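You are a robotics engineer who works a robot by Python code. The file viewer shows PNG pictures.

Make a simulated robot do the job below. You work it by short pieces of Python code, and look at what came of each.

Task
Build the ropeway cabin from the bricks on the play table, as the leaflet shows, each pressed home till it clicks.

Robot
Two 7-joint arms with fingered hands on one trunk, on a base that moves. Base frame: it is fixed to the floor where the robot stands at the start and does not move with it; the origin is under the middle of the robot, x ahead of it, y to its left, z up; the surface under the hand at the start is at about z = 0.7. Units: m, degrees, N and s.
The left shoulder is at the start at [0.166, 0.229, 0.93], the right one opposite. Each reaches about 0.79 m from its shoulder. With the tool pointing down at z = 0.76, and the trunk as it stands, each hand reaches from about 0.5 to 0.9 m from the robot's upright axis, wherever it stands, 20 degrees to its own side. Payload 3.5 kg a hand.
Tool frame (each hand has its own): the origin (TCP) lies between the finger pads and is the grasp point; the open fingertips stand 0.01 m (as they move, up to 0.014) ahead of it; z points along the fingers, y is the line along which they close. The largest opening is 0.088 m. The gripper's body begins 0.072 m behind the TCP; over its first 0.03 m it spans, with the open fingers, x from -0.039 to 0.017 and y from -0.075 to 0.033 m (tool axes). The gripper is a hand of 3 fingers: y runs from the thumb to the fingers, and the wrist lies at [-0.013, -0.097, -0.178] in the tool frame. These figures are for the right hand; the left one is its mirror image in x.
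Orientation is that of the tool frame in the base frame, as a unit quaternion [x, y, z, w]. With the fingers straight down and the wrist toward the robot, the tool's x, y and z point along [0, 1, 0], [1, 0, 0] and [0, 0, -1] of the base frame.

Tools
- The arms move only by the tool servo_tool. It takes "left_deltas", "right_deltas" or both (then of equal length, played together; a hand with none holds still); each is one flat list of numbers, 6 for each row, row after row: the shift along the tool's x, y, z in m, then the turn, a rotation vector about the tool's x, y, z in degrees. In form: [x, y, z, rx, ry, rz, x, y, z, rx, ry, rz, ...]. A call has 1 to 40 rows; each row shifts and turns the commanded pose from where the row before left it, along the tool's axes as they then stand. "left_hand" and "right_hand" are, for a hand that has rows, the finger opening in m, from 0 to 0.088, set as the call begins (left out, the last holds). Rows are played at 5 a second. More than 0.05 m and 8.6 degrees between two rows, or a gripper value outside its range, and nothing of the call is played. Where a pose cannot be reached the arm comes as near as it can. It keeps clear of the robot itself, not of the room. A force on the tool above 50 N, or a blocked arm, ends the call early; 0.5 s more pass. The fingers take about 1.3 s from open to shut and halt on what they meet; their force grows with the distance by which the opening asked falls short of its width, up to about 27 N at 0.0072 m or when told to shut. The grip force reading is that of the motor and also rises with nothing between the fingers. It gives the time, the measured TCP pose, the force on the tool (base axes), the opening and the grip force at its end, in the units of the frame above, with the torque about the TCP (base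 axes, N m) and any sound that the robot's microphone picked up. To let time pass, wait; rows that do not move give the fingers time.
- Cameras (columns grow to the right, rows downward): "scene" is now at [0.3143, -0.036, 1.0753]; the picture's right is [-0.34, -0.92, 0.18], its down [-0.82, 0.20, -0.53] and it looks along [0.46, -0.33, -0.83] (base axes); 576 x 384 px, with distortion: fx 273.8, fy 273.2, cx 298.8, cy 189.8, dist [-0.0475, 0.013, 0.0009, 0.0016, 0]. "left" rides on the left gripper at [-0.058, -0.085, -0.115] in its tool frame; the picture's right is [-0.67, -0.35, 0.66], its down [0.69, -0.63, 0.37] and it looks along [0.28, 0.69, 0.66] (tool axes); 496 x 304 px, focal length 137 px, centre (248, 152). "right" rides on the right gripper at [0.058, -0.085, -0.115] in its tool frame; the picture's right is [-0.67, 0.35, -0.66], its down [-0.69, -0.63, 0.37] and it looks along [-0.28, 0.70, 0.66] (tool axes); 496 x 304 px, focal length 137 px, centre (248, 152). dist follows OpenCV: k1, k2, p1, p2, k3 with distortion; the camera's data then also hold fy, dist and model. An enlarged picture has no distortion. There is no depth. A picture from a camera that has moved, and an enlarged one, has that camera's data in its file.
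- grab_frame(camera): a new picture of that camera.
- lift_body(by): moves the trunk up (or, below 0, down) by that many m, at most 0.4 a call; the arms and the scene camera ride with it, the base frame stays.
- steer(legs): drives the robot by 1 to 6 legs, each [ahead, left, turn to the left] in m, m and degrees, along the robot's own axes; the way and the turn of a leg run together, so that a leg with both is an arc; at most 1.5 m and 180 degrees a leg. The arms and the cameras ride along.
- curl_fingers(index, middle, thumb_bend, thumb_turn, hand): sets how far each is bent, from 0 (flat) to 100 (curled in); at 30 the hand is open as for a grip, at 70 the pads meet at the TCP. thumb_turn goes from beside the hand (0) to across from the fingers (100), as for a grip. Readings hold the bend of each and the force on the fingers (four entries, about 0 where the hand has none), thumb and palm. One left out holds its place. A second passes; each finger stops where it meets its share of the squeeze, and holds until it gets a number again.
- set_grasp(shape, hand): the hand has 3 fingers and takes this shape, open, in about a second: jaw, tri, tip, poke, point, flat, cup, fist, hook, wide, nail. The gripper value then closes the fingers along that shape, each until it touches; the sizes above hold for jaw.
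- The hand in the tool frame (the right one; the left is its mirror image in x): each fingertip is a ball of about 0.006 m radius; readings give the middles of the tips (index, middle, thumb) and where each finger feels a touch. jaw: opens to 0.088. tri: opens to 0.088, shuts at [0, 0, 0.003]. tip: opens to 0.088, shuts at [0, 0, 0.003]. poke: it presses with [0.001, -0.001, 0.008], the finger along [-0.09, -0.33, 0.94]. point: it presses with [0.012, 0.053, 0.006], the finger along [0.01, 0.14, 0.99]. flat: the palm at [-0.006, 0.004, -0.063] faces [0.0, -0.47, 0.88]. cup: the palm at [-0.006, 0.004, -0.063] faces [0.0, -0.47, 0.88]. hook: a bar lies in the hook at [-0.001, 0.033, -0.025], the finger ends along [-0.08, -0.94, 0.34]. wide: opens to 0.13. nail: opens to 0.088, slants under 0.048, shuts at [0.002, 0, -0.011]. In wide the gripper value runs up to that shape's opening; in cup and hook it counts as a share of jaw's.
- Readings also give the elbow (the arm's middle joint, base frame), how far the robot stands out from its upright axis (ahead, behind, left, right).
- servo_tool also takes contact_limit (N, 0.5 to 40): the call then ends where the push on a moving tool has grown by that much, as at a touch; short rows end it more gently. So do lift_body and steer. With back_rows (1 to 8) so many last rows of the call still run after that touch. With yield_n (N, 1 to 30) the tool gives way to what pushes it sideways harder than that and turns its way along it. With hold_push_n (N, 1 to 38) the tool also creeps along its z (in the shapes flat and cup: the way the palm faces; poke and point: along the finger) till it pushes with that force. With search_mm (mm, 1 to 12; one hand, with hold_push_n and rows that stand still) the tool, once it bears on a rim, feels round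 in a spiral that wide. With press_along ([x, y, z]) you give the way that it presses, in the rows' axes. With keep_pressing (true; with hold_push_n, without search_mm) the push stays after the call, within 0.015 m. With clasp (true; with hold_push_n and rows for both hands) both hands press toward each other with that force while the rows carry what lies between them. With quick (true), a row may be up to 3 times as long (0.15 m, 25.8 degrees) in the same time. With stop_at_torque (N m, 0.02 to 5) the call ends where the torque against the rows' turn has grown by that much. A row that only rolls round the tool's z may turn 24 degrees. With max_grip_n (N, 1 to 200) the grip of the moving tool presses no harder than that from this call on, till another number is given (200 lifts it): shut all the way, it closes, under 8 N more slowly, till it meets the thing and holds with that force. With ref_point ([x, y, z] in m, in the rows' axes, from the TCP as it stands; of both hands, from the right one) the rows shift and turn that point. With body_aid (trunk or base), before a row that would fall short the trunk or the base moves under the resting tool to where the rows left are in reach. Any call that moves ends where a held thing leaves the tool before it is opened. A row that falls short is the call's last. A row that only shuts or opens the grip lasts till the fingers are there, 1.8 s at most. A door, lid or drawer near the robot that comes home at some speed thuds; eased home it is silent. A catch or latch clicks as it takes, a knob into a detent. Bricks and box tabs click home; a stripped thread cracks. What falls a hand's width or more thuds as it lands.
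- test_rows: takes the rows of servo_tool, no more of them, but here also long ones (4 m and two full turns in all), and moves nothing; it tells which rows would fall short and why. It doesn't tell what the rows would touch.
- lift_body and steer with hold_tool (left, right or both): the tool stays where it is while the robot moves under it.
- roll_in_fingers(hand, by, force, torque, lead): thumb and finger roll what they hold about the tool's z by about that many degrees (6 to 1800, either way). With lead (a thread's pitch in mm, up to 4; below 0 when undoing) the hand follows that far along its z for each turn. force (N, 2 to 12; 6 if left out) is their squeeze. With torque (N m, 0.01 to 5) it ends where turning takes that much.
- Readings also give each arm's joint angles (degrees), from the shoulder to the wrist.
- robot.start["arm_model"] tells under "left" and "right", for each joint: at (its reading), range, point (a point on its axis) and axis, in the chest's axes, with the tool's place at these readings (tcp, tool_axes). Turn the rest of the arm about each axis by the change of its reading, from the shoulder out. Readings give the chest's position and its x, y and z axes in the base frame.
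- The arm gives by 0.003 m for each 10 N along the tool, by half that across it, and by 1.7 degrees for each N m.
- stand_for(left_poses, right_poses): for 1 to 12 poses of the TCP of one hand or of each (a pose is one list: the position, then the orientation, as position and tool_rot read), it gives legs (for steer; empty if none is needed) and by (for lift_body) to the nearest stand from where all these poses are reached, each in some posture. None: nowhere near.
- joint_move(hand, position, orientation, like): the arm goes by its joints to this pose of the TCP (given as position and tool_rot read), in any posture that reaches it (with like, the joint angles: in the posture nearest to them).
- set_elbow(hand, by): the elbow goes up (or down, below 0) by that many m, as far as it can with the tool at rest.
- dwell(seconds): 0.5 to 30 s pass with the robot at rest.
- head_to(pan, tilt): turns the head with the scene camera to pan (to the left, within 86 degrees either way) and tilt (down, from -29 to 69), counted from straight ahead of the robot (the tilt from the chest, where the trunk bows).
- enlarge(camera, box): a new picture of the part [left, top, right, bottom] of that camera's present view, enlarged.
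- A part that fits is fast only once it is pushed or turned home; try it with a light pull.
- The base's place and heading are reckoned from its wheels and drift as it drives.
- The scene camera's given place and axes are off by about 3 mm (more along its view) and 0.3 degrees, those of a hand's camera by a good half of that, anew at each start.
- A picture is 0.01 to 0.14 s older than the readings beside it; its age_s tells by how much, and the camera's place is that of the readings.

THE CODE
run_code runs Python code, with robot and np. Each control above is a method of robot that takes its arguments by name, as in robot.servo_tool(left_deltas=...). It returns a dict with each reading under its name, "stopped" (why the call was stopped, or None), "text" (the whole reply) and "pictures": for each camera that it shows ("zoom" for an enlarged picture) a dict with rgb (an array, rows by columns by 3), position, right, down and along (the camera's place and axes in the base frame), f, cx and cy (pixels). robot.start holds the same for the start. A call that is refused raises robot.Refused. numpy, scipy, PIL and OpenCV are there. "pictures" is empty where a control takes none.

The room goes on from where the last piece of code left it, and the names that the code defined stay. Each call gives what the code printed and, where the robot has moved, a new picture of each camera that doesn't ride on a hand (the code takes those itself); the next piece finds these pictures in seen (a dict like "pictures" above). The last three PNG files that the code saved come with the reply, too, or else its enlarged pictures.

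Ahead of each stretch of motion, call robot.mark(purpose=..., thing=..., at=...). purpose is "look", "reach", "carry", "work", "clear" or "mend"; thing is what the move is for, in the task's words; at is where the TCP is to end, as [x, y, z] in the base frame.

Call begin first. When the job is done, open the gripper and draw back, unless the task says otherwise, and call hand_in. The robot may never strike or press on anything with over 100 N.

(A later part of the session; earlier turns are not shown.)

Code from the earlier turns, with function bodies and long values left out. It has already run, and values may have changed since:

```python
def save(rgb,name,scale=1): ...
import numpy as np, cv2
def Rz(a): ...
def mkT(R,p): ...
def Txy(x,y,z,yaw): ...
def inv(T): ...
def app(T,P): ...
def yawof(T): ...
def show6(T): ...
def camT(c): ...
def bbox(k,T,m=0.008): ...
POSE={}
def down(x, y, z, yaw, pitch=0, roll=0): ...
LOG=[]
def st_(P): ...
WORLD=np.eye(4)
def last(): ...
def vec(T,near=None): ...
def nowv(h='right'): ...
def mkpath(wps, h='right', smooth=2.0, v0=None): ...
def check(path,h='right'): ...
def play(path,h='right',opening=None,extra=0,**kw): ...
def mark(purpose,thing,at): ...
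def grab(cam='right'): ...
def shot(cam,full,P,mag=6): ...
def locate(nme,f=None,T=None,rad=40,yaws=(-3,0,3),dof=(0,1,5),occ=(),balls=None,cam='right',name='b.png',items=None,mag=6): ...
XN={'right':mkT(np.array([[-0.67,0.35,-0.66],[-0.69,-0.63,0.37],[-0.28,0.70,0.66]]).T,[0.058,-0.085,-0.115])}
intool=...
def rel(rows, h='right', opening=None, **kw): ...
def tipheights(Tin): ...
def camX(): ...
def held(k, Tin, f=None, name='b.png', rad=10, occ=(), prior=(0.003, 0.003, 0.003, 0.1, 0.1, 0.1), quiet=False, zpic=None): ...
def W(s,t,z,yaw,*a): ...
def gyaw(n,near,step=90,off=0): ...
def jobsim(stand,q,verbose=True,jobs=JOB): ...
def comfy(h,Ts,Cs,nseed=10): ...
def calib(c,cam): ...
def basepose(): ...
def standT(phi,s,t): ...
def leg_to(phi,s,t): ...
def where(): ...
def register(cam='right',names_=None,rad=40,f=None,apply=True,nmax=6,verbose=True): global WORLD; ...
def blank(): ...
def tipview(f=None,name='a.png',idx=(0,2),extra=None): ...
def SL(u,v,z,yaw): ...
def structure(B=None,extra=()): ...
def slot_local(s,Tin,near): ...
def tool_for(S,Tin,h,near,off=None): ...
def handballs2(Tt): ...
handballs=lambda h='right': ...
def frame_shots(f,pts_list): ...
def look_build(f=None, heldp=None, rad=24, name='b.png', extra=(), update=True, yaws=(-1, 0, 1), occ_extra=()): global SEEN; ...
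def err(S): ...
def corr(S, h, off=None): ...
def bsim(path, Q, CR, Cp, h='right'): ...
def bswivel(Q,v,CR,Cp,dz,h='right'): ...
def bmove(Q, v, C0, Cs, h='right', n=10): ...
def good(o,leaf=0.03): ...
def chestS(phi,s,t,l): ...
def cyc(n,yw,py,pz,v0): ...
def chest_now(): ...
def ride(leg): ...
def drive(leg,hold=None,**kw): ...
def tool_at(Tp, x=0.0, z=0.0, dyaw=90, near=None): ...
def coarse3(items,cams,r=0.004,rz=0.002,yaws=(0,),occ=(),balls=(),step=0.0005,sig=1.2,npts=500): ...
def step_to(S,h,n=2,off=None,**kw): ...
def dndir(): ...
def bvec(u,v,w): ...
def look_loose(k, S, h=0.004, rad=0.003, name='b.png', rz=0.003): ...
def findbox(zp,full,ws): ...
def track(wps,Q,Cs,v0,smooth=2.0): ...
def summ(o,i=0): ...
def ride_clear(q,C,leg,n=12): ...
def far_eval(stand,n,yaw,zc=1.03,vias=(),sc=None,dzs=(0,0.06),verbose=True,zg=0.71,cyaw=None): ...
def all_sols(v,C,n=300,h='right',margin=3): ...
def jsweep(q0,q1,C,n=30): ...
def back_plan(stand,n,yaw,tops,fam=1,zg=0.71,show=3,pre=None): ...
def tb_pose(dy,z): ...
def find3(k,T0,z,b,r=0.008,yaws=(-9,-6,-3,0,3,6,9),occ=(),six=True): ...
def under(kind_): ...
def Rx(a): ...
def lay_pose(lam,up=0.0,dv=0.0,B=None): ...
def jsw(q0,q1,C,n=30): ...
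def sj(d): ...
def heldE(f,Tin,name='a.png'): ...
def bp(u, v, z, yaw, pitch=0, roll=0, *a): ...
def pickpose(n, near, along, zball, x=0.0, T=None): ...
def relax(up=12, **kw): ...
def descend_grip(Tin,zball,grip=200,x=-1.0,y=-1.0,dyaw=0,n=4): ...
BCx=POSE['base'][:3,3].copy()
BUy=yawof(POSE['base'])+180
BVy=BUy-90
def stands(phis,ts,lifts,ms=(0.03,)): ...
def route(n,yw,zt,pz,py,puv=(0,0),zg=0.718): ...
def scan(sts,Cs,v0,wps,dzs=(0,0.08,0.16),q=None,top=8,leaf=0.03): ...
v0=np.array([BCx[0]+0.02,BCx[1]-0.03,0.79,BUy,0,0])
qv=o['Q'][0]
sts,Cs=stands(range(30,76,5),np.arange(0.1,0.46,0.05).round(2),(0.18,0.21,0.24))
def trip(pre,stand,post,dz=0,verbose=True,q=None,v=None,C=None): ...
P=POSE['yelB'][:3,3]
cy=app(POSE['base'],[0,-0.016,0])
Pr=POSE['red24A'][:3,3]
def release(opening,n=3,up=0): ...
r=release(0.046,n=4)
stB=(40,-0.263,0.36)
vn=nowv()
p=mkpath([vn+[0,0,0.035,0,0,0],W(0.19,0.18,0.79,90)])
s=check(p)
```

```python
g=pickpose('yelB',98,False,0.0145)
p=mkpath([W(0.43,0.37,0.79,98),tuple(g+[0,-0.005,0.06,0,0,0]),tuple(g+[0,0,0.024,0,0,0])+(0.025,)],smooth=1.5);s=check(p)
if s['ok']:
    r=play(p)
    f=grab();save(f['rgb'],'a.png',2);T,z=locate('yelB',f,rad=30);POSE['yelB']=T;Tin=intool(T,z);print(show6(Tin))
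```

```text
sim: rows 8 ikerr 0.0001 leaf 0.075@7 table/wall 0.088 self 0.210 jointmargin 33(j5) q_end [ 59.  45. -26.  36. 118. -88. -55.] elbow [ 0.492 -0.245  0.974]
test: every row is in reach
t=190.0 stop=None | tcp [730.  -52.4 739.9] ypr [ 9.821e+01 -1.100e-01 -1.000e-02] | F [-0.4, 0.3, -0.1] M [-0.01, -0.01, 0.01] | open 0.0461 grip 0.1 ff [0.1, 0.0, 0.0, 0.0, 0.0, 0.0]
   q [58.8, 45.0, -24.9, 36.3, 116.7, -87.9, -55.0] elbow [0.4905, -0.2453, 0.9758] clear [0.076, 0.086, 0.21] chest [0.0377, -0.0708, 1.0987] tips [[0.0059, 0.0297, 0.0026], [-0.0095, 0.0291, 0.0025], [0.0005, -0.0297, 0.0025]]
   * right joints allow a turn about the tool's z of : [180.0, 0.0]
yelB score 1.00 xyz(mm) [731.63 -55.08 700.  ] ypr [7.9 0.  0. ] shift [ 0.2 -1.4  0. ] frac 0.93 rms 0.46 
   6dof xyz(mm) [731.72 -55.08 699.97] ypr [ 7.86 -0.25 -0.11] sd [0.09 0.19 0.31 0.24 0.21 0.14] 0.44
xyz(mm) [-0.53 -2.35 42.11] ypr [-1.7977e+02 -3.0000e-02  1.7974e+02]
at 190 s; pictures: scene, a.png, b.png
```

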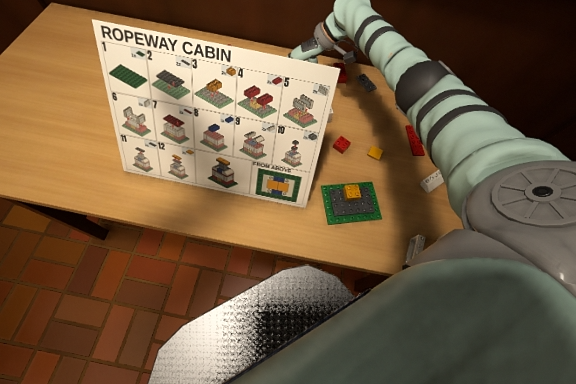

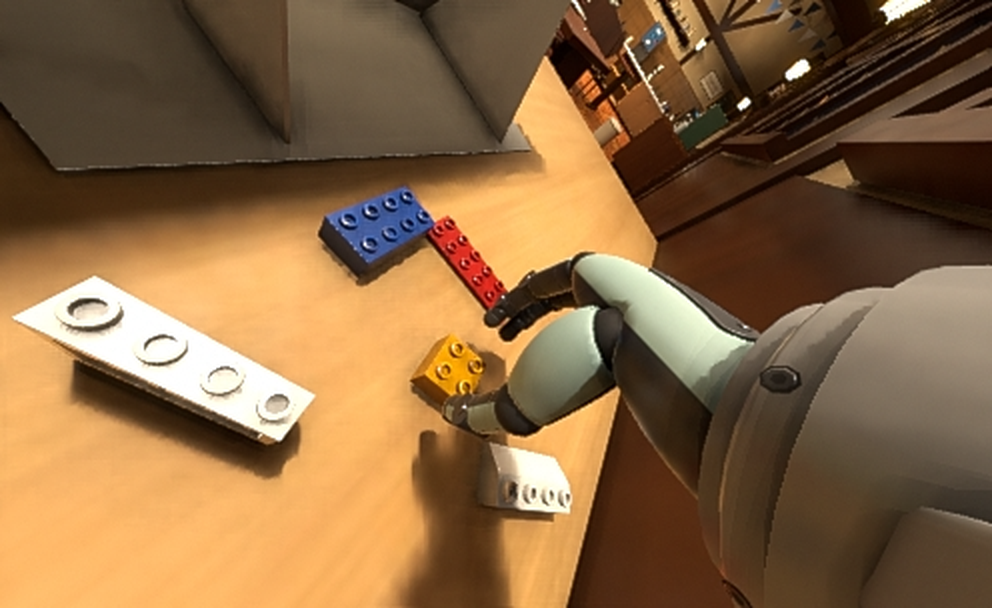

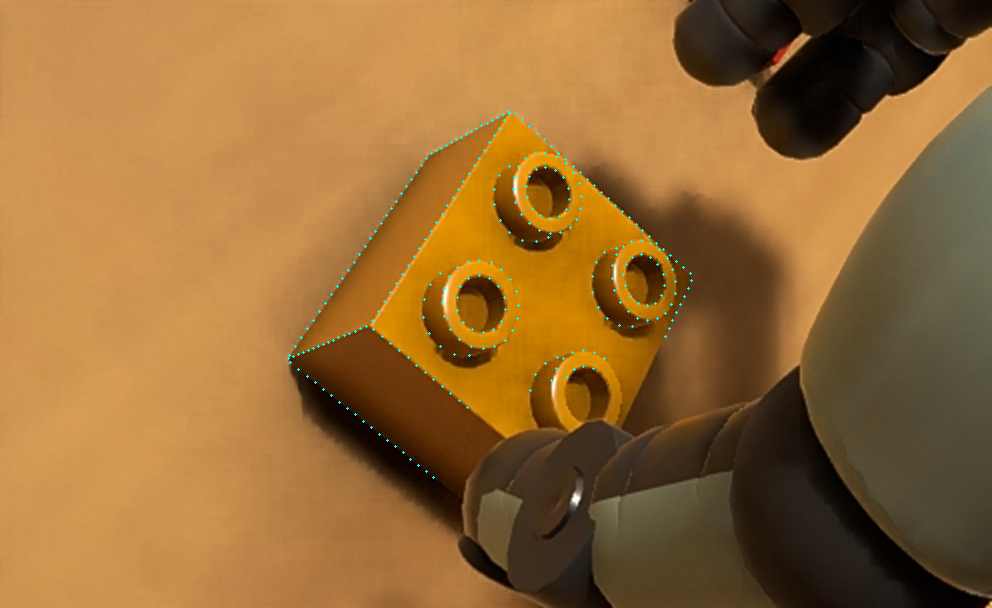

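```python
print(robot.test_rows(right_deltas=[0,-0.0013,0.0246,0,0,0])['text'].split('\n')[0])
Tin=descend_grip(Tin,14.5)
f=grab();Tin,z=held('b22',Tin,f,rad=15);tipheights(Tin)
S=slot_local('y2',Tin,101);vp=tool_for(S,Tin,0.026,101);print(vp)
vn=nowv()
p=mkpath([vn+[0,0,0.062,0,0,0],W(0.42,0.31,0.79,98),W(0.27,0.25,0.79,100),vp+[0,-0.01,0.02,0,0,0],tuple(vp)+(0.02,)],smooth=2);s=check(p)
```

```text
every row is in reach
t=191.2 stop=None | tcp [731.5 -54.7 715.6] ypr [ 9.821e+01 -1.100e-01 -1.000e-02] | F [0.0, 0.8, -0.1] M [0.0, 0.01, 0.01] | open 0.0461 grip 0.0 ff [0.0, 0.0, 0.1, 0.0, 0.0, 0.1]
   q [60.8, 41.7, -24.3, 27.1, 115.6, -86.5, -62.0] elbow [0.4888, -0.2238, 0.9731] clear [0.061, 0.062, 0.204] chest [0.0376, -0.0708, 1.0987] tips [[0.0059, 0.0297, 0.0026], [-0.0095, 0.0291, 0.0025], [0.0005, -0.0297, 0.0025]]
   * right joints allow a turn about the tool's z of : [170.0, 0.0]
t=192.9 stop=None | tcp [731.5 -54.6 715.7] ypr [ 9.821e+01 -1.100e-01 -1.000e-02] | F [-0.1, -0.2, 0.1] M [0.01, -0.02, 0.02] | open 0.0215 grip 26.7 ff [16.9, 9.8, 0.1, 0.0, 26.5, 0.0]
   q [60.7, 41.7, -24.3, 27.2, 115.6, -86.5, -62.0] elbow [0.4888, -0.2238, 0.9731] clear [0.061, 0.062, 0.204] chest [0.0376, -0.0708, 1.0987] tips [[0.0066, 0.0168, 0.0041], [-0.0085, 0.0175, 0.0029], [-0.0016, -0.0203, 0.0016]]
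   * left_mean force : [0.02, 0.03, -0.08]
   * right_mean force : [0.05, 0.08, 0.02]
   * right_touch : [[0.0067, 0.0141, 0.0028], [-0.0086, 0.0156, 0.0028], [-0.0001, -0.0165, 0.002]]
   * right joints allow a turn about the tool's z of : [170.0, 0.0]
held b22 xyz(mm) [ 0.03 -1.72 17.24] ypr [177.36   0.67 179.37] sd [0.09 0.21 0.28 0.24 0.19 0.15] frac 0.97 rms 0.55
tips in part frame (mm) [[-5.6, 18.7, 13.4], [9.6, 18.7, 14.4], [1.0, -18.8, 15.4]]
[ 0.38716365 -0.1997498   0.75605132 98.6825526  -0.60290455  0.69514799]
sim: rows 16 ikerr 0.0001 leaf 0.055@15 table/wall 0.072 self 0.194 jointmargin 8(j4) q_end [-29.  68.   8. 135. 100. -57. -32.] elbow [ 0.275 -0.533  1.009]
test: every row is in reach
at 193 s; pictures: scene, b.png
```

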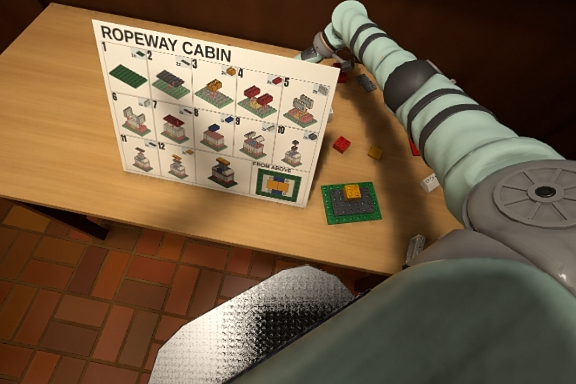

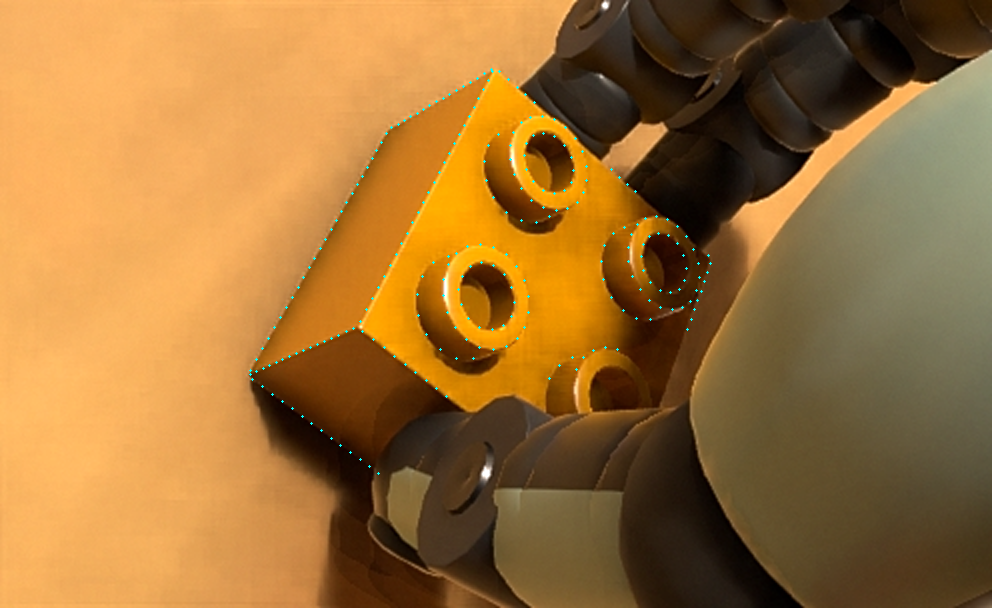

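```python
vp=tool_for(S,Tin,0.010,101,off=Txy(0,-0.007,0,0))
mark('carry','second yellow 2x2 brick',tool_for(S,Tin,0,101))
p=mkpath([vn+[0,0,0.062,0,0,0],W(0.42,0.31,0.79,98),W(0.27,0.25,0.79,100),vp+[0,-0.008,0.038,0,0,0],tuple(vp)+(0.018,)],smooth=1.5);s=check(p)
E_=[(inv(POSE['base'])@down(*v)@Tin)[:3,3]*1000 for v in p[-7:]];print(np.round(E_,0))
if s['ok']:
    r=play(p)
    look_build(heldp=('b22',Tin),rad=0.006);Tin=SEEN['Tin'];e=err(S)
```

```text
sim: rows 16 ikerr 0.0001 leaf 0.056@15 table/wall 0.077 self 0.190 jointmargin 7(j4) q_end [-29.  66.   5. 134.  97. -57. -33.] elbow [ 0.267 -0.532  0.998]
test: every row is in reach
[[ 75.  93.  71.]
 [ 54.  54.  68.]
 [ 31.  16.  64.]
 [ 12. -16.  59.]
 [  4. -24.  44.]
 [  1. -23.  29.]
 [  0. -23.  23.]]
t=197.2 stop=None | tcp [ 378.7 -199.3  740.5] ypr [98.67 -0.4   0.66] | F [-0.1, -0.5, 0.1] M [-0.03, 0.0, 0.01] | open 0.0209 grip 26.9 ff [18.2, 8.4, 0.1, 0.0, 26.5, 0.0]
   q [-28.3, 67.0, 3.7, 134.5, 95.9, -55.8, -32.4] elbow [0.2701, -0.5311, 1.0046] clear [0.055, 0.086, 0.189] chest [0.037, -0.0709, 1.0974] tips [[0.003, 0.0181, 0.0032], [-0.0087, 0.0168, 0.0026], [0.0003, -0.0204, 0.0026]]
   * right_touch : [[0.0029, 0.0154, 0.0032], [-0.0096, 0.0139, 0.0025], [0.0003, -0.0166, 0.002]]
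   * right joints allow a turn about the tool's z of : [30.0, -200.0]
held b22 xyz(mm) [-1.22 -1.84 17.15] ypr [-176.84    1.01  179.04] sd [0.09 0.22 0.29 0.25 0.19 0.15] frac 0.99 rms 0.5
build score 0.89 xyz(mm) [ 402.76 -197.09  700.88] ypr [-7.892e+01  6.000e-02 -4.000e-02] moved [-0.1  1.1  0.9] sd [0.04 0.04 0.08 0.08 0.09 0.04] frac 0.88 rms 0.51
off slot: u -2.50 v -6.88 up 11.39 mm | tilt about u 0.41 about v -0.56 yaw -5.53 deg
at 197 s; pictures: scene, b.png
```

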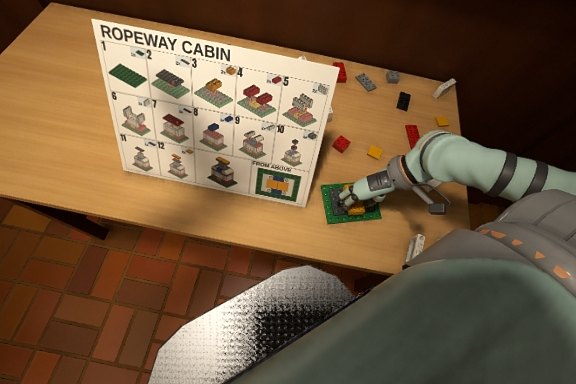

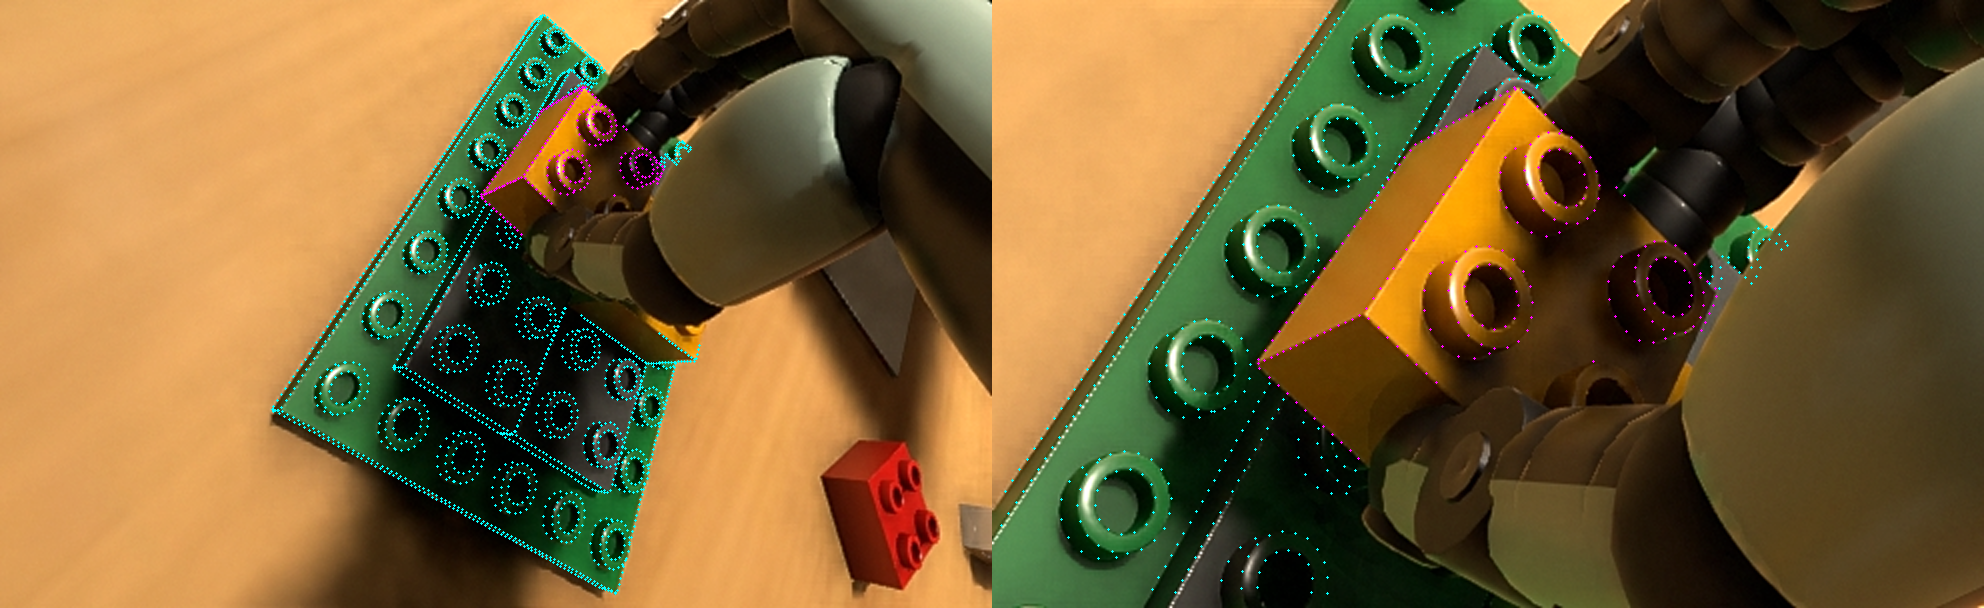

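```python
r=step_to(S,0.0056,n=3,off=Txy(0,-0.0005,0,0))
look_build(heldp=('b22',Tin),rad=0.003);Tin=SEEN['Tin'];e=err(S)
```

```text
t=198.3 stop=None | tcp [ 386.3 -200.6  736.1] ypr [103.87  -1.09   1.37] | F [0.0, -0.1, -0.4] M [0.03, 0.06, -0.03] | open 0.0209 grip 26.8 ff [19.6, 10.6, 0.1, 0.0, 28.0, 0.0]
   q [-25.3, 68.5, 1.9, 130.9, 102.9, -58.0, -39.7] elbow [0.285, -0.5218, 1.0022] clear [0.054, 0.082, 0.203] chest [0.0371, -0.0709, 1.0974] tips [[-0.0003, 0.0179, 0.0034], [-0.0096, 0.0171, 0.0032], [-0.0008, -0.0198, 0.0017]]
   * right_touch : [[-0.0002, 0.0151, 0.0031], [-0.0089, 0.0133, 0.0028], [-0.001, -0.0173, 0.0025]]
   * right joints allow a turn about the tool's z of : [50.0, -200.0]
held b22 xyz(mm) [-3.02 -1.99 16.73] ypr [-172.53    1.77  179.6 ] sd [0.07 0.24 0.3  0.26 0.2  0.14] frac 0.98 rms 0.47
build score 0.91 xyz(mm) [ 405.52 -198.25  701.34] ypr [-79.28   0.13  -0.13] moved [ 2.8 -1.2  1.3] sd [0.04 0.04 0.08 0.09 0.08 0.04] frac 0.89 rms 0.56
off slot: u 0.66 v -0.54 up 6.90 mm | tilt about u 0.51 about v 0.40 yaw -4.42 deg
at 198 s; pictures: scene, b.png
```

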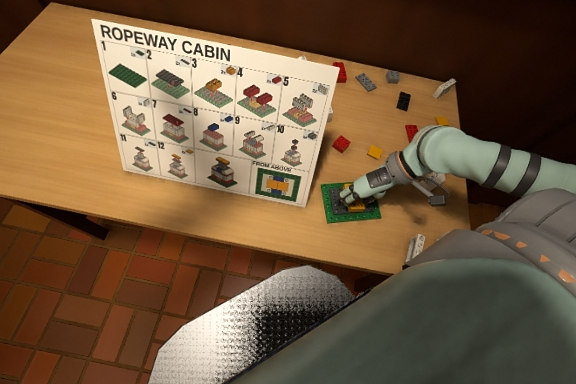

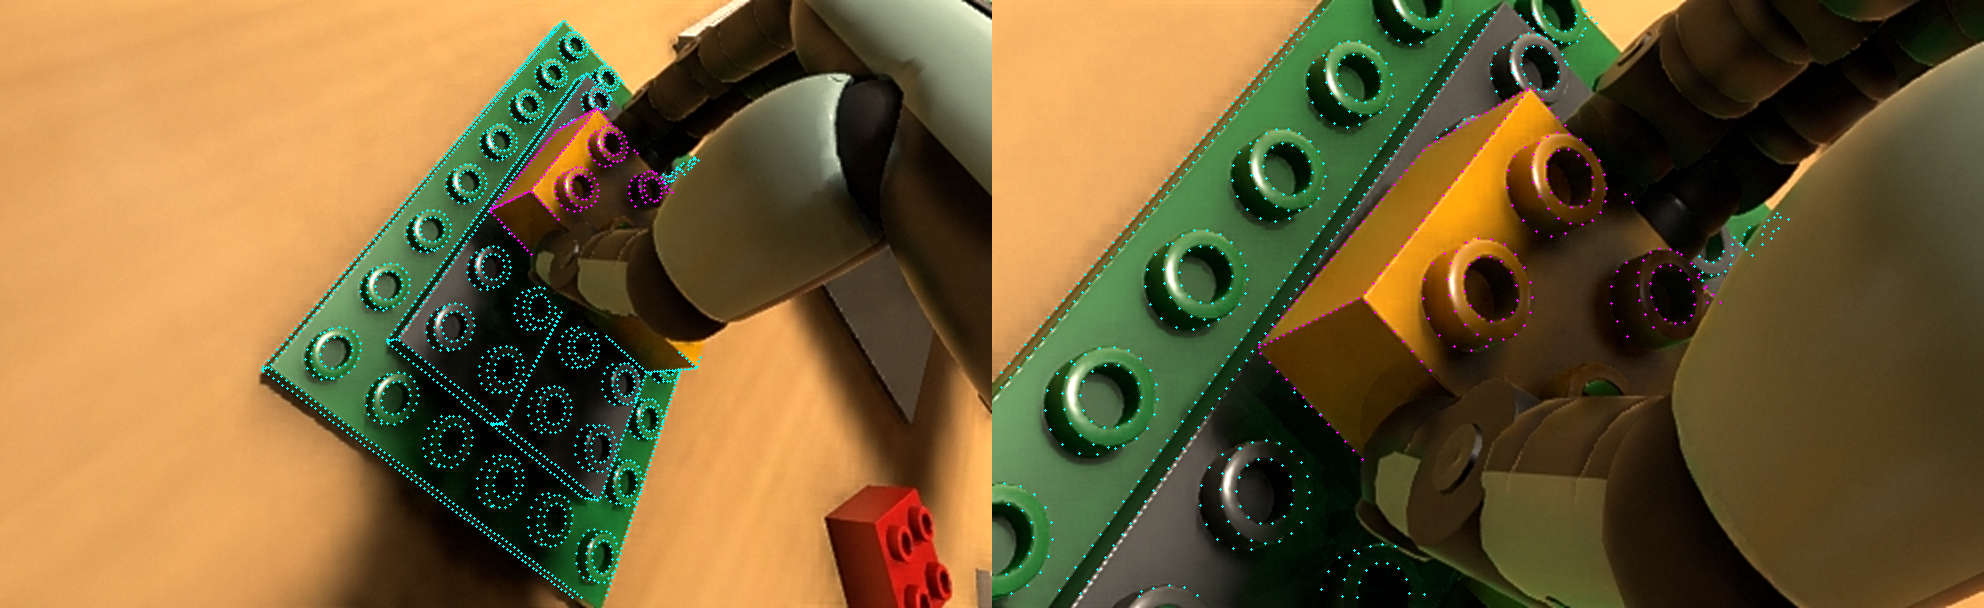

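```python
r=step_to(S,0.006,n=2,off=Txy(0,-0.0012,0,0),max_grip_n=15)
look_build(heldp=('b22',Tin),rad=0.003);Tin=SEEN['Tin'];e=err(S)
```

```text
t=199.2 stop=None | tcp [ 385.  -199.9  733.2] ypr [108.49  -0.64   1.75] | F [-0.4, -1.1, 0.1] M [-0.01, 0.01, 0.01] | open 0.0220 grip 15.4 ff [9.5, 6.4, 0.1, 0.1, 15.9, 0.0]
   q [-22.6, 69.8, -0.2, 129.8, 105.8, -60.4, -42.6] elbow [0.2969, -0.5231, 1.0027] clear [0.055, 0.079, 0.2] chest [0.0372, -0.0709, 1.0974] tips [[0.0052, 0.0158, 0.0035], [-0.0088, 0.0186, 0.0031], [-0.0062, -0.0209, 0.0018]]
   * right_touch : [[0.0049, 0.0129, 0.0028], [-0.0092, 0.0152, 0.0024], [-0.005, -0.0165, 0.0019]]
   * right joints allow a turn about the tool's z of : [50.0, -190.0]
held b22 xyz(mm) [-1.97 -2.52 16.27] ypr [-173.65    2.45 -179.39] sd [0.11 0.49 0.58 0.63 0.37 0.36] frac 0.44 rms 0.79
build score 0.69 xyz(mm) [ 409.27 -196.39  700.29] ypr [-78.33   0.15  -0.1 ] moved [3.7 1.9 0.3] sd [0.04 0.05 0.08 0.08 0.08 0.04] frac 0.89 rms 0.57
off slot: u 1.33 v -5.97 up 5.18 mm | tilt about u 0.88 about v 1.03 yaw 0.41 deg
at 199 s; pictures: scene, b.png
```

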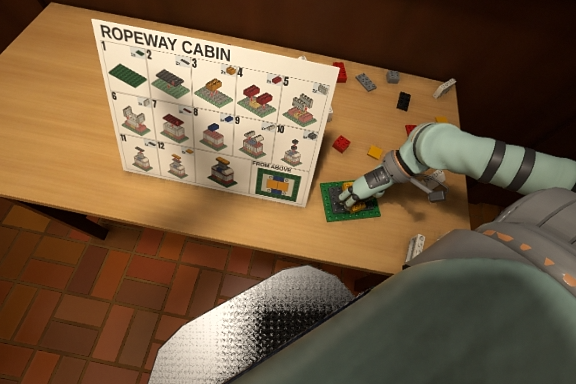

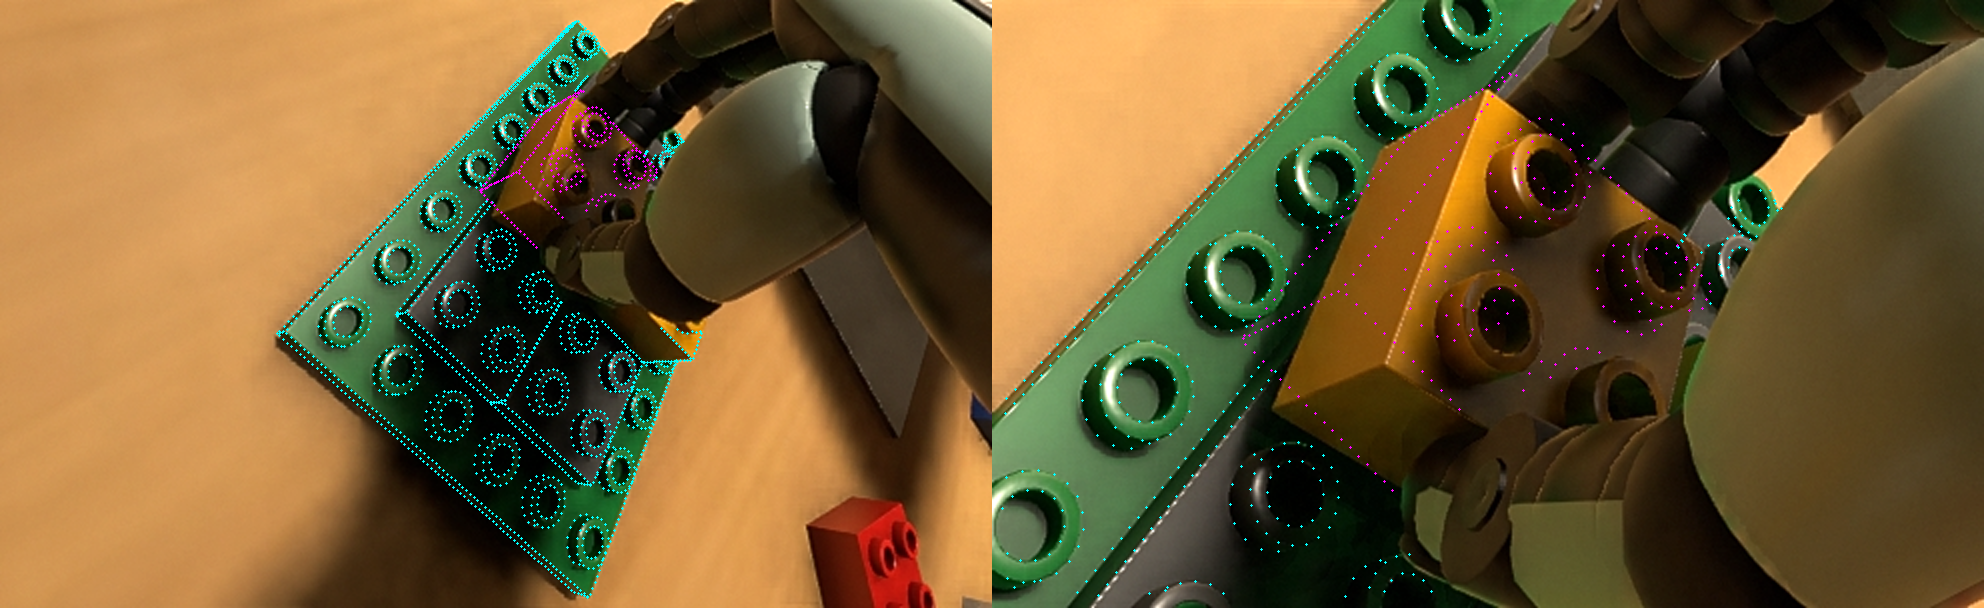

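```python
def refit(k,Tin,f=None,r=0.005,yaws=range(-24,25,3),name='a.png'):
    f=f or grab();Tw=inv(WORLD)@camT(f)@inv(XN['right']);b=handballs2(Tw);T=Tw@Tin
    z=shot('right',f,bbox(k,T,0.008));M,sc=coarse3([(k,T)],[z],r=r,rz=0.002,yaws=yaws,balls=b,step=0.001)
    print('score',sc);return held(k,inv(Tw)@M@T,f,name=name,rad=0)[0]
Tin=refit('b22',Tin);tipheights(Tin)
look_build(heldp=('b22',Tin),rad=0.003);Tin=SEEN['Tin'];e=err(S)
print(last()['right_bend'])
for r_ in LOG[-9:]: print(r_['time_s'],r_['right_bend'],r_['right_fingertips'])
```

```text
score 0.8521918150404333
held b22 xyz(mm) [-4.13 -2.48 16.92] ypr [172.11   0.7  178.12] sd [0.05 0.2  0.25 0.24 0.2  0.15] frac 0.97 rms 0.55
tips in part frame (mm) [[-6.6, 18.9, 14.1], [7.7, 19.8, 14.4], [-0.3, -19.0, 14.5]]
held b22 xyz(mm) [-4.11 -2.55 16.81] ypr [172.13   0.73 178.08] sd [0.05 0.2  0.26 0.25 0.2  0.15] frac 0.96 rms 0.51
build score 0.93 xyz(mm) [ 409.26 -196.41  700.29] ypr [-78.34   0.18  -0.12] moved [-0.  -0.   0.3] sd [0.04 0.05 0.08 0.08 0.08 0.04] frac 0.89 rms 0.59
off slot: u 1.08 v -3.86 up 4.58 mm | tilt about u -0.51 about v -1.24 yaw 14.64 deg
[61.0, 59.0, 60.0, 100.0]
184.1 [49.0, 49.0, 50.0, 100.0] [[0.0059, 0.0297, 0.0026], [-0.0095, 0.0291, 0.0025], [0.0005, -0.0297, 0.0025]]
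185.8 [49.0, 49.0, 49.0, 100.0] [[0.0059, 0.0297, 0.0026], [-0.0095, 0.0291, 0.0025], [0.0005, -0.0297, 0.0025]]
187.7 [49.0, 49.0, 49.0, 100.0] [[0.0059, 0.0297, 0.0026], [-0.0095, 0.0291, 0.0025], [0.0005, -0.0297, 0.0025]]
190.0 [49.0, 49.0, 49.0, 100.0] [[0.0059, 0.0297, 0.0026], [-0.0095, 0.0291, 0.0025], [0.0005, -0.0297, 0.0025]]
191.2 [49.0, 49.0, 49.0, 100.0] [[0.0059, 0.0297, 0.0026], [-0.0095, 0.0291, 0.0025], [0.0005, -0.0297, 0.0025]]
192.9 [60.0, 59.0, 59.0, 100.0] [[0.0066, 0.0168, 0.0041], [-0.0085, 0.0175, 0.0029], [-0.0016, -0.0203, 0.0016]]
197.2 [59.0, 60.0, 57.0, 100.0] [[0.003, 0.0181, 0.0032], [-0.0087, 0.0168, 0.0026], [0.0003, -0.0204, 0.0026]]
198.3 [59.0, 60.0, 59.0, 100.0] [[-0.0003, 0.0179, 0.0034], [-0.0096, 0.0171, 0.0032], [-0.0008, -0.0198, 0.0017]]
199.2 [61.0, 59.0, 60.0, 100.0] [[0.0052, 0.0158, 0.0035], [-0.0088, 0.0186, 0.0031], [-0.0062, -0.0209, 0.0018]]
at 199 s; pictures: a.png, b.png
```

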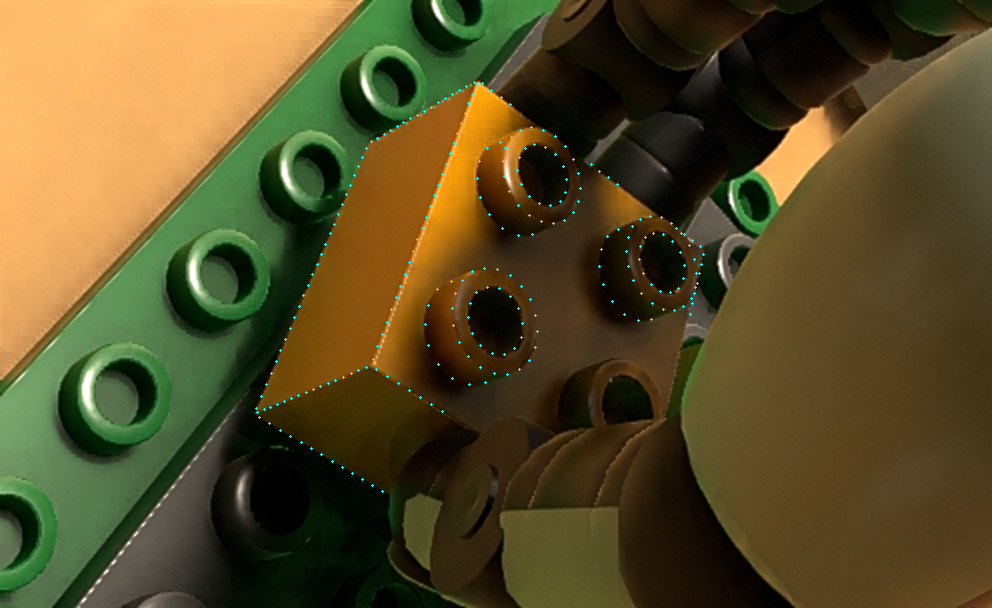

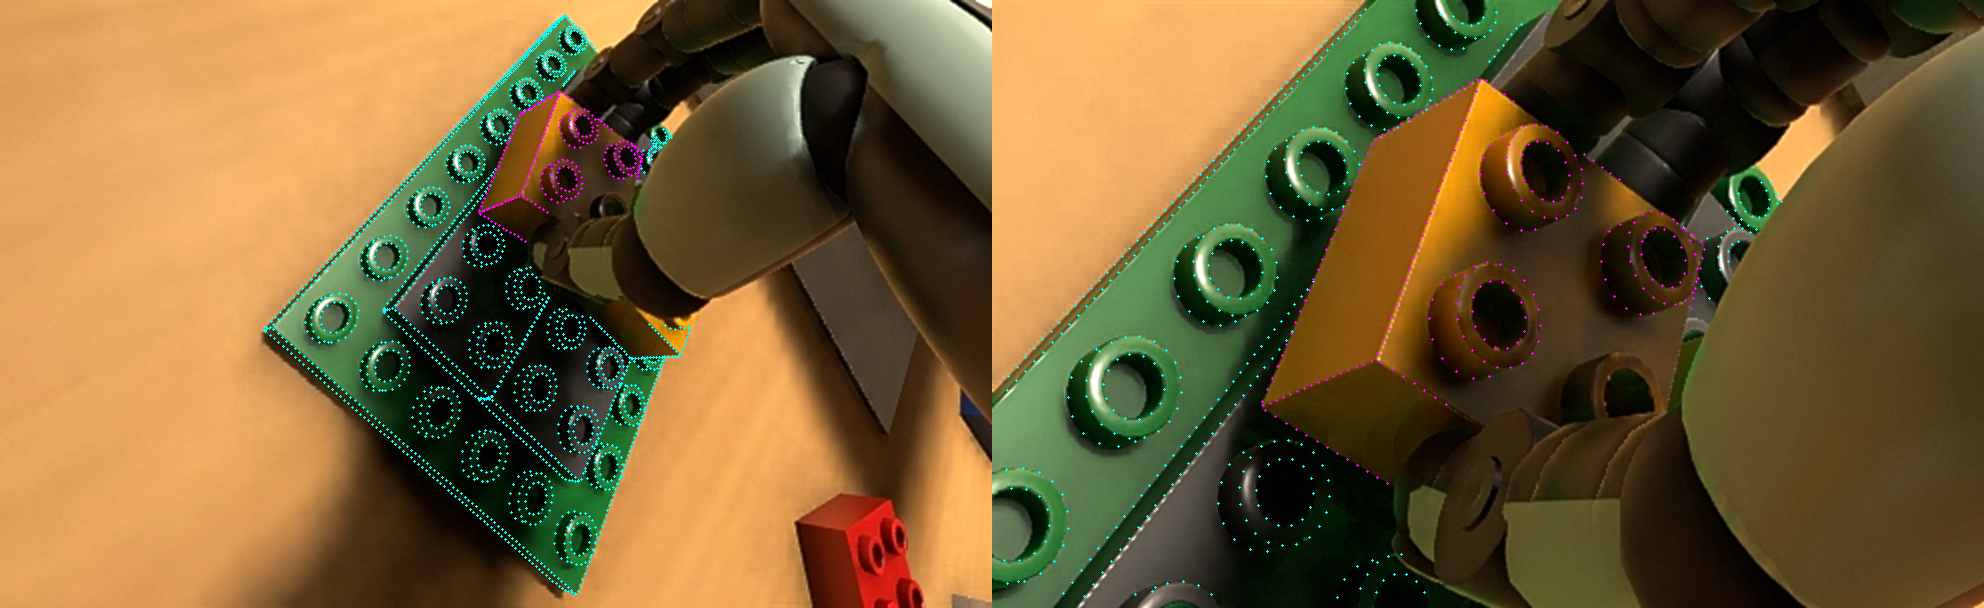

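```python
r=step_to(S,0.0058,n=3,off=Txy(0,-0.002,0,0))
Tin=refit('b22',Tin,yaws=range(-9,10,3),r=0.003,name=None)
look_build(heldp=('b22',Tin),rad=0.003);Tin=SEEN['Tin'];e=err(S)
```

```text
t=200.3 stop=None | tcp [ 385.9 -198.7  736.9] ypr [93.53 -2.1   1.19] | F [0.3, -0.1, 0.3] M [-0.02, -0.02, -0.01] | open 0.0231 grip 14.9 ff [10.5, 4.4, 0.0, 0.0, 14.8, 0.1]
   q [-28.2, 64.0, 3.2, 132.3, 94.5, -53.8, -31.4] elbow [0.2584, -0.5306, 0.9948] clear [0.051, 0.083, 0.189] chest [0.0352, -0.0714, 1.1008] tips [[0.0052, 0.0169, 0.0035], [-0.0088, 0.0186, 0.0031], [-0.0024, -0.0213, 0.0025]]
   * right_touch : [[0.005, 0.0145, 0.0025], [-0.0095, 0.0142, 0.0033], [-0.0022, -0.0176, 0.0021]]
   * right joints allow a turn about the tool's z of : [40.0, -210.0]
score 0.9808043191183825
held b22 xyz(mm) [-1.99 -2.77 17.14] ypr [1.7871e+02 1.2000e-01 1.7856e+02] sd [0.1  0.21 0.27 0.24 0.21 0.16] frac 1.0 rms 0.52
held b22 xyz(mm) [-2.   -2.78 17.14] ypr [1.7871e+02 1.3000e-01 1.7854e+02] sd [0.1  0.22 0.28 0.24 0.21 0.16] frac 0.98 rms 0.53
build score 1.00 xyz(mm) [ 408.3  -196.94  700.98] ypr [-7.842e+01  1.500e-01  3.000e-02] moved [-1.  -0.5  1. ] sd [0.04 0.05 0.08 0.09 0.09 0.04] frac 0.89 rms 0.53
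off slot: u -0.94 v -4.42 up 6.19 mm | tilt about u -0.91 about v 0.72 yaw -6.69 deg
at 200 s; pictures: scene, b.png
```

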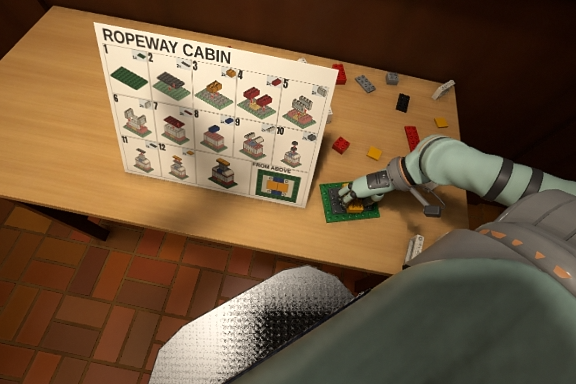

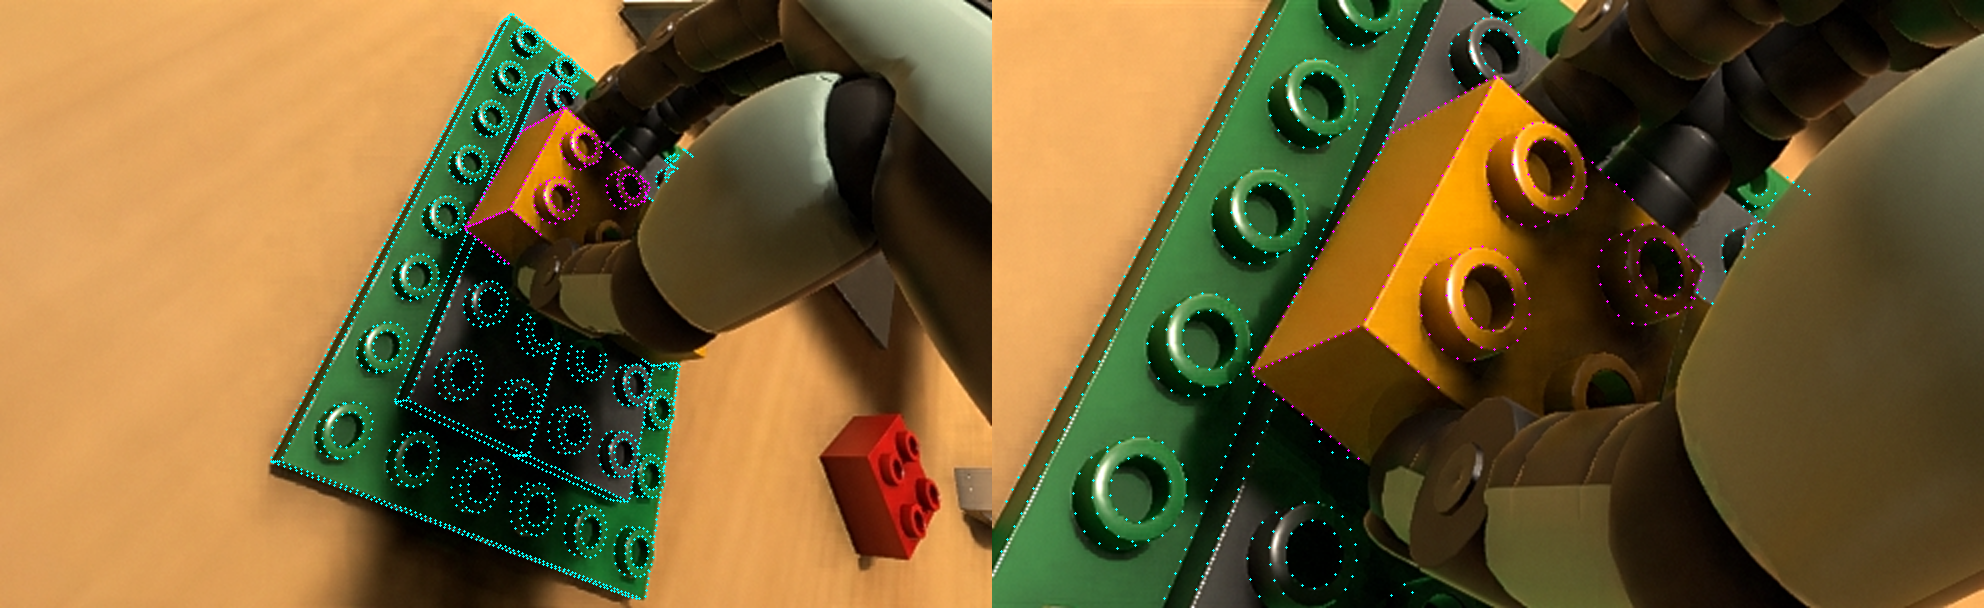

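```python
Ta=mkT(Rz(2.2),[0.0009,0,0])@mkT(np.eye(3),-Tin[:3,3]);Ta=mkT(np.eye(3),Tin[:3,3])@Ta@Tin;print(show6(Ta))
SEEN['Tin']=Ta;d=corr(S,0.0055,Txy(0,-0.0013,0,0))
r=rel([d*0.4,d*0.4,d*0.2,(0,0,0),(0,0,0)])
Tin=refit('b22',Ta,yaws=range(-6,7,3),r=0.002,name=None)
look_build(heldp=('b22',Tin),rad=0.003);Tin=SEEN['Tin'];e=err(S)
```

```text
xyz(mm) [-1.1  -2.78 17.14] ypr [-1.7909e+02  1.3000e-01  1.7854e+02]
t=201.6 stop=None | tcp [ 390.  -199.4  734.6] ypr [102.7   -1.18   0.21] | F [0.0, -0.4, 0.1] M [0.01, 0.02, 0.0] | open 0.0230 grip 15.2 ff [10.8, 3.8, 0.0, 0.1, 14.5, 0.1]
   q [-24.6, 67.1, 1.0, 130.0, 101.0, -57.2, -39.5] elbow [0.2826, -0.5266, 0.9983] clear [0.052, 0.081, 0.206] chest [0.0354, -0.0713, 1.1007] tips [[0.0052, 0.0169, 0.0035], [-0.0079, 0.0178, 0.0031], [0.0001, -0.0215, 0.0019]]
   * left_mean force : [0.11, 0.08, 0.04]
   * right_mean force : [-0.1, 0.25, 0.12]
   * right_touch : [[0.0054, 0.0142, 0.0031], [-0.0077, 0.0146, 0.0023], [-0.0003, -0.019, 0.0029]]
   * right joints allow a turn about the tool's z of : [50.0, -200.0]
score 1.0354854343813544
held b22 xyz(mm) [-0.89 -2.55 17.12] ypr [-1.7811e+02  5.0000e-02  1.7875e+02] sd [0.07 0.23 0.28 0.25 0.22 0.16] frac 0.99 rms 0.55
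held b22 xyz(mm) [-0.9  -2.53 17.18] ypr [-178.13   -0.    178.73] sd [0.07 0.23 0.28 0.25 0.22 0.16] frac 0.98 rms 0.55
build score 0.94 xyz(mm) [ 408.51 -196.8   700.71] ypr [-78.31   0.19  -0.09] moved [0.2 0.1 0.7] sd [0.04 0.04 0.08 0.09 0.08 0.04] frac 0.87 rms 0.52
off slot: u 1.00 v -1.34 up 4.56 mm | tilt about u -0.20 about v -0.09 yaw -0.94 deg
at 202 s; pictures: scene, b.png
```

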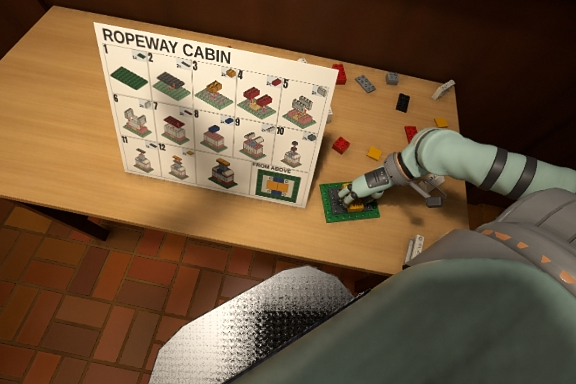

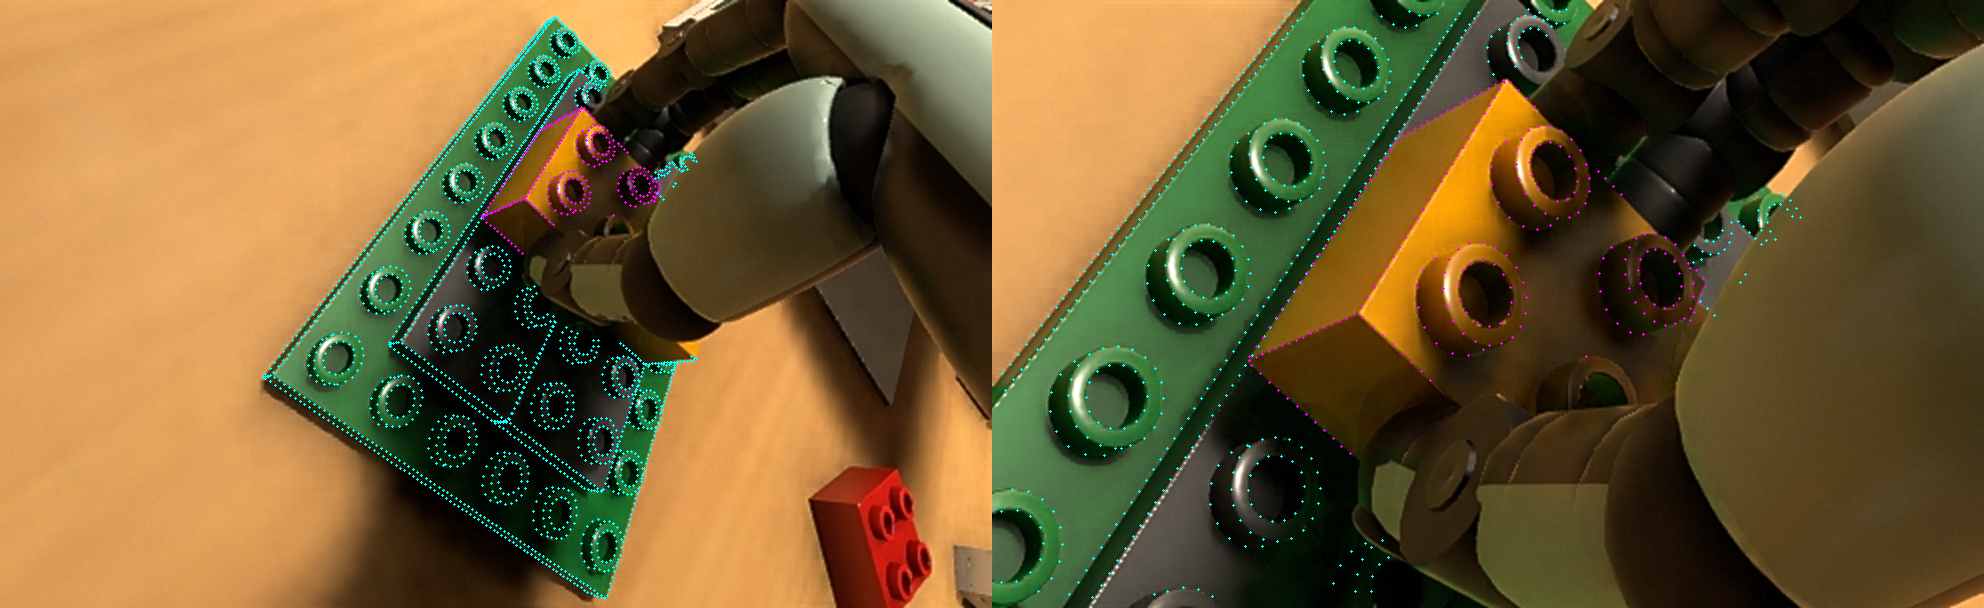

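```python
d=corr(S,0.0046,Txy(-0.0001,0.0003,0,0));dn=dndir();print(d.round(2))
mark('work','second yellow 2x2 brick',nowv()-[0,0,0.0046,0,0,0])
r=rel([d*0.6,d*0.4,tuple(dn*0.5),tuple(dn*1.2)]+[tuple(dn*2.0)]*4,contact_limit=16)
look_build(heldp=('b22',Tin),rad=0.003);Tin=SEEN['Tin'];e=err(S)
```

```text
[-1.56  1.03 -0.02 -0.08 -0.18 -0.94]
t=203.6 stop=None | tcp [ 391.1 -197.   727.7] ypr [103.62  -1.25  -0.15] | F [1.0, -2.8, 10.2] M [-0.06, -0.03, 0.0] | open 0.0237 grip 15.3 ff [10.2, 4.0, 0.0, 0.0, 17.3, 0.0]
   q [-23.0, 66.7, -0.7, 129.0, 100.6, -57.5, -40.5] elbow [0.2852, -0.5221, 0.9949] clear [0.048, 0.074, 0.208] chest [0.0355, -0.0725, 1.1018] tips [[0.0052, 0.0169, 0.0035], [-0.0082, 0.0168, 0.0026], [-0.0001, -0.0216, 0.0021]]
   * right_touch : [[0.0063, 0.0141, 0.0033], [-0.0084, 0.0142, 0.0026], [0.0004, -0.0178, 0.0034]]
   * right joints allow a turn about the tool's z of : [60.0, -210.0]
held b22 xyz(mm) [-0.55 -2.94 15.92] ypr [-178.2    -1.31  178.47] sd [0.09 0.27 0.31 0.29 0.24 0.17] frac 1.0 rms 0.62
build score 0.98 xyz(mm) [ 407.96 -195.8   699.92] ypr [-7.802e+01  1.200e-01 -6.000e-02] moved [-0.5  1.  -0.1] sd [0.04 0.05 0.08 0.09 0.08 0.04] frac 0.88 rms 0.55
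off slot: u -0.14 v 0.06 up 0.22 mm | tilt about u -1.07 about v -0.37 yaw -0.14 deg
at 204 s; pictures: scene, b.png
```

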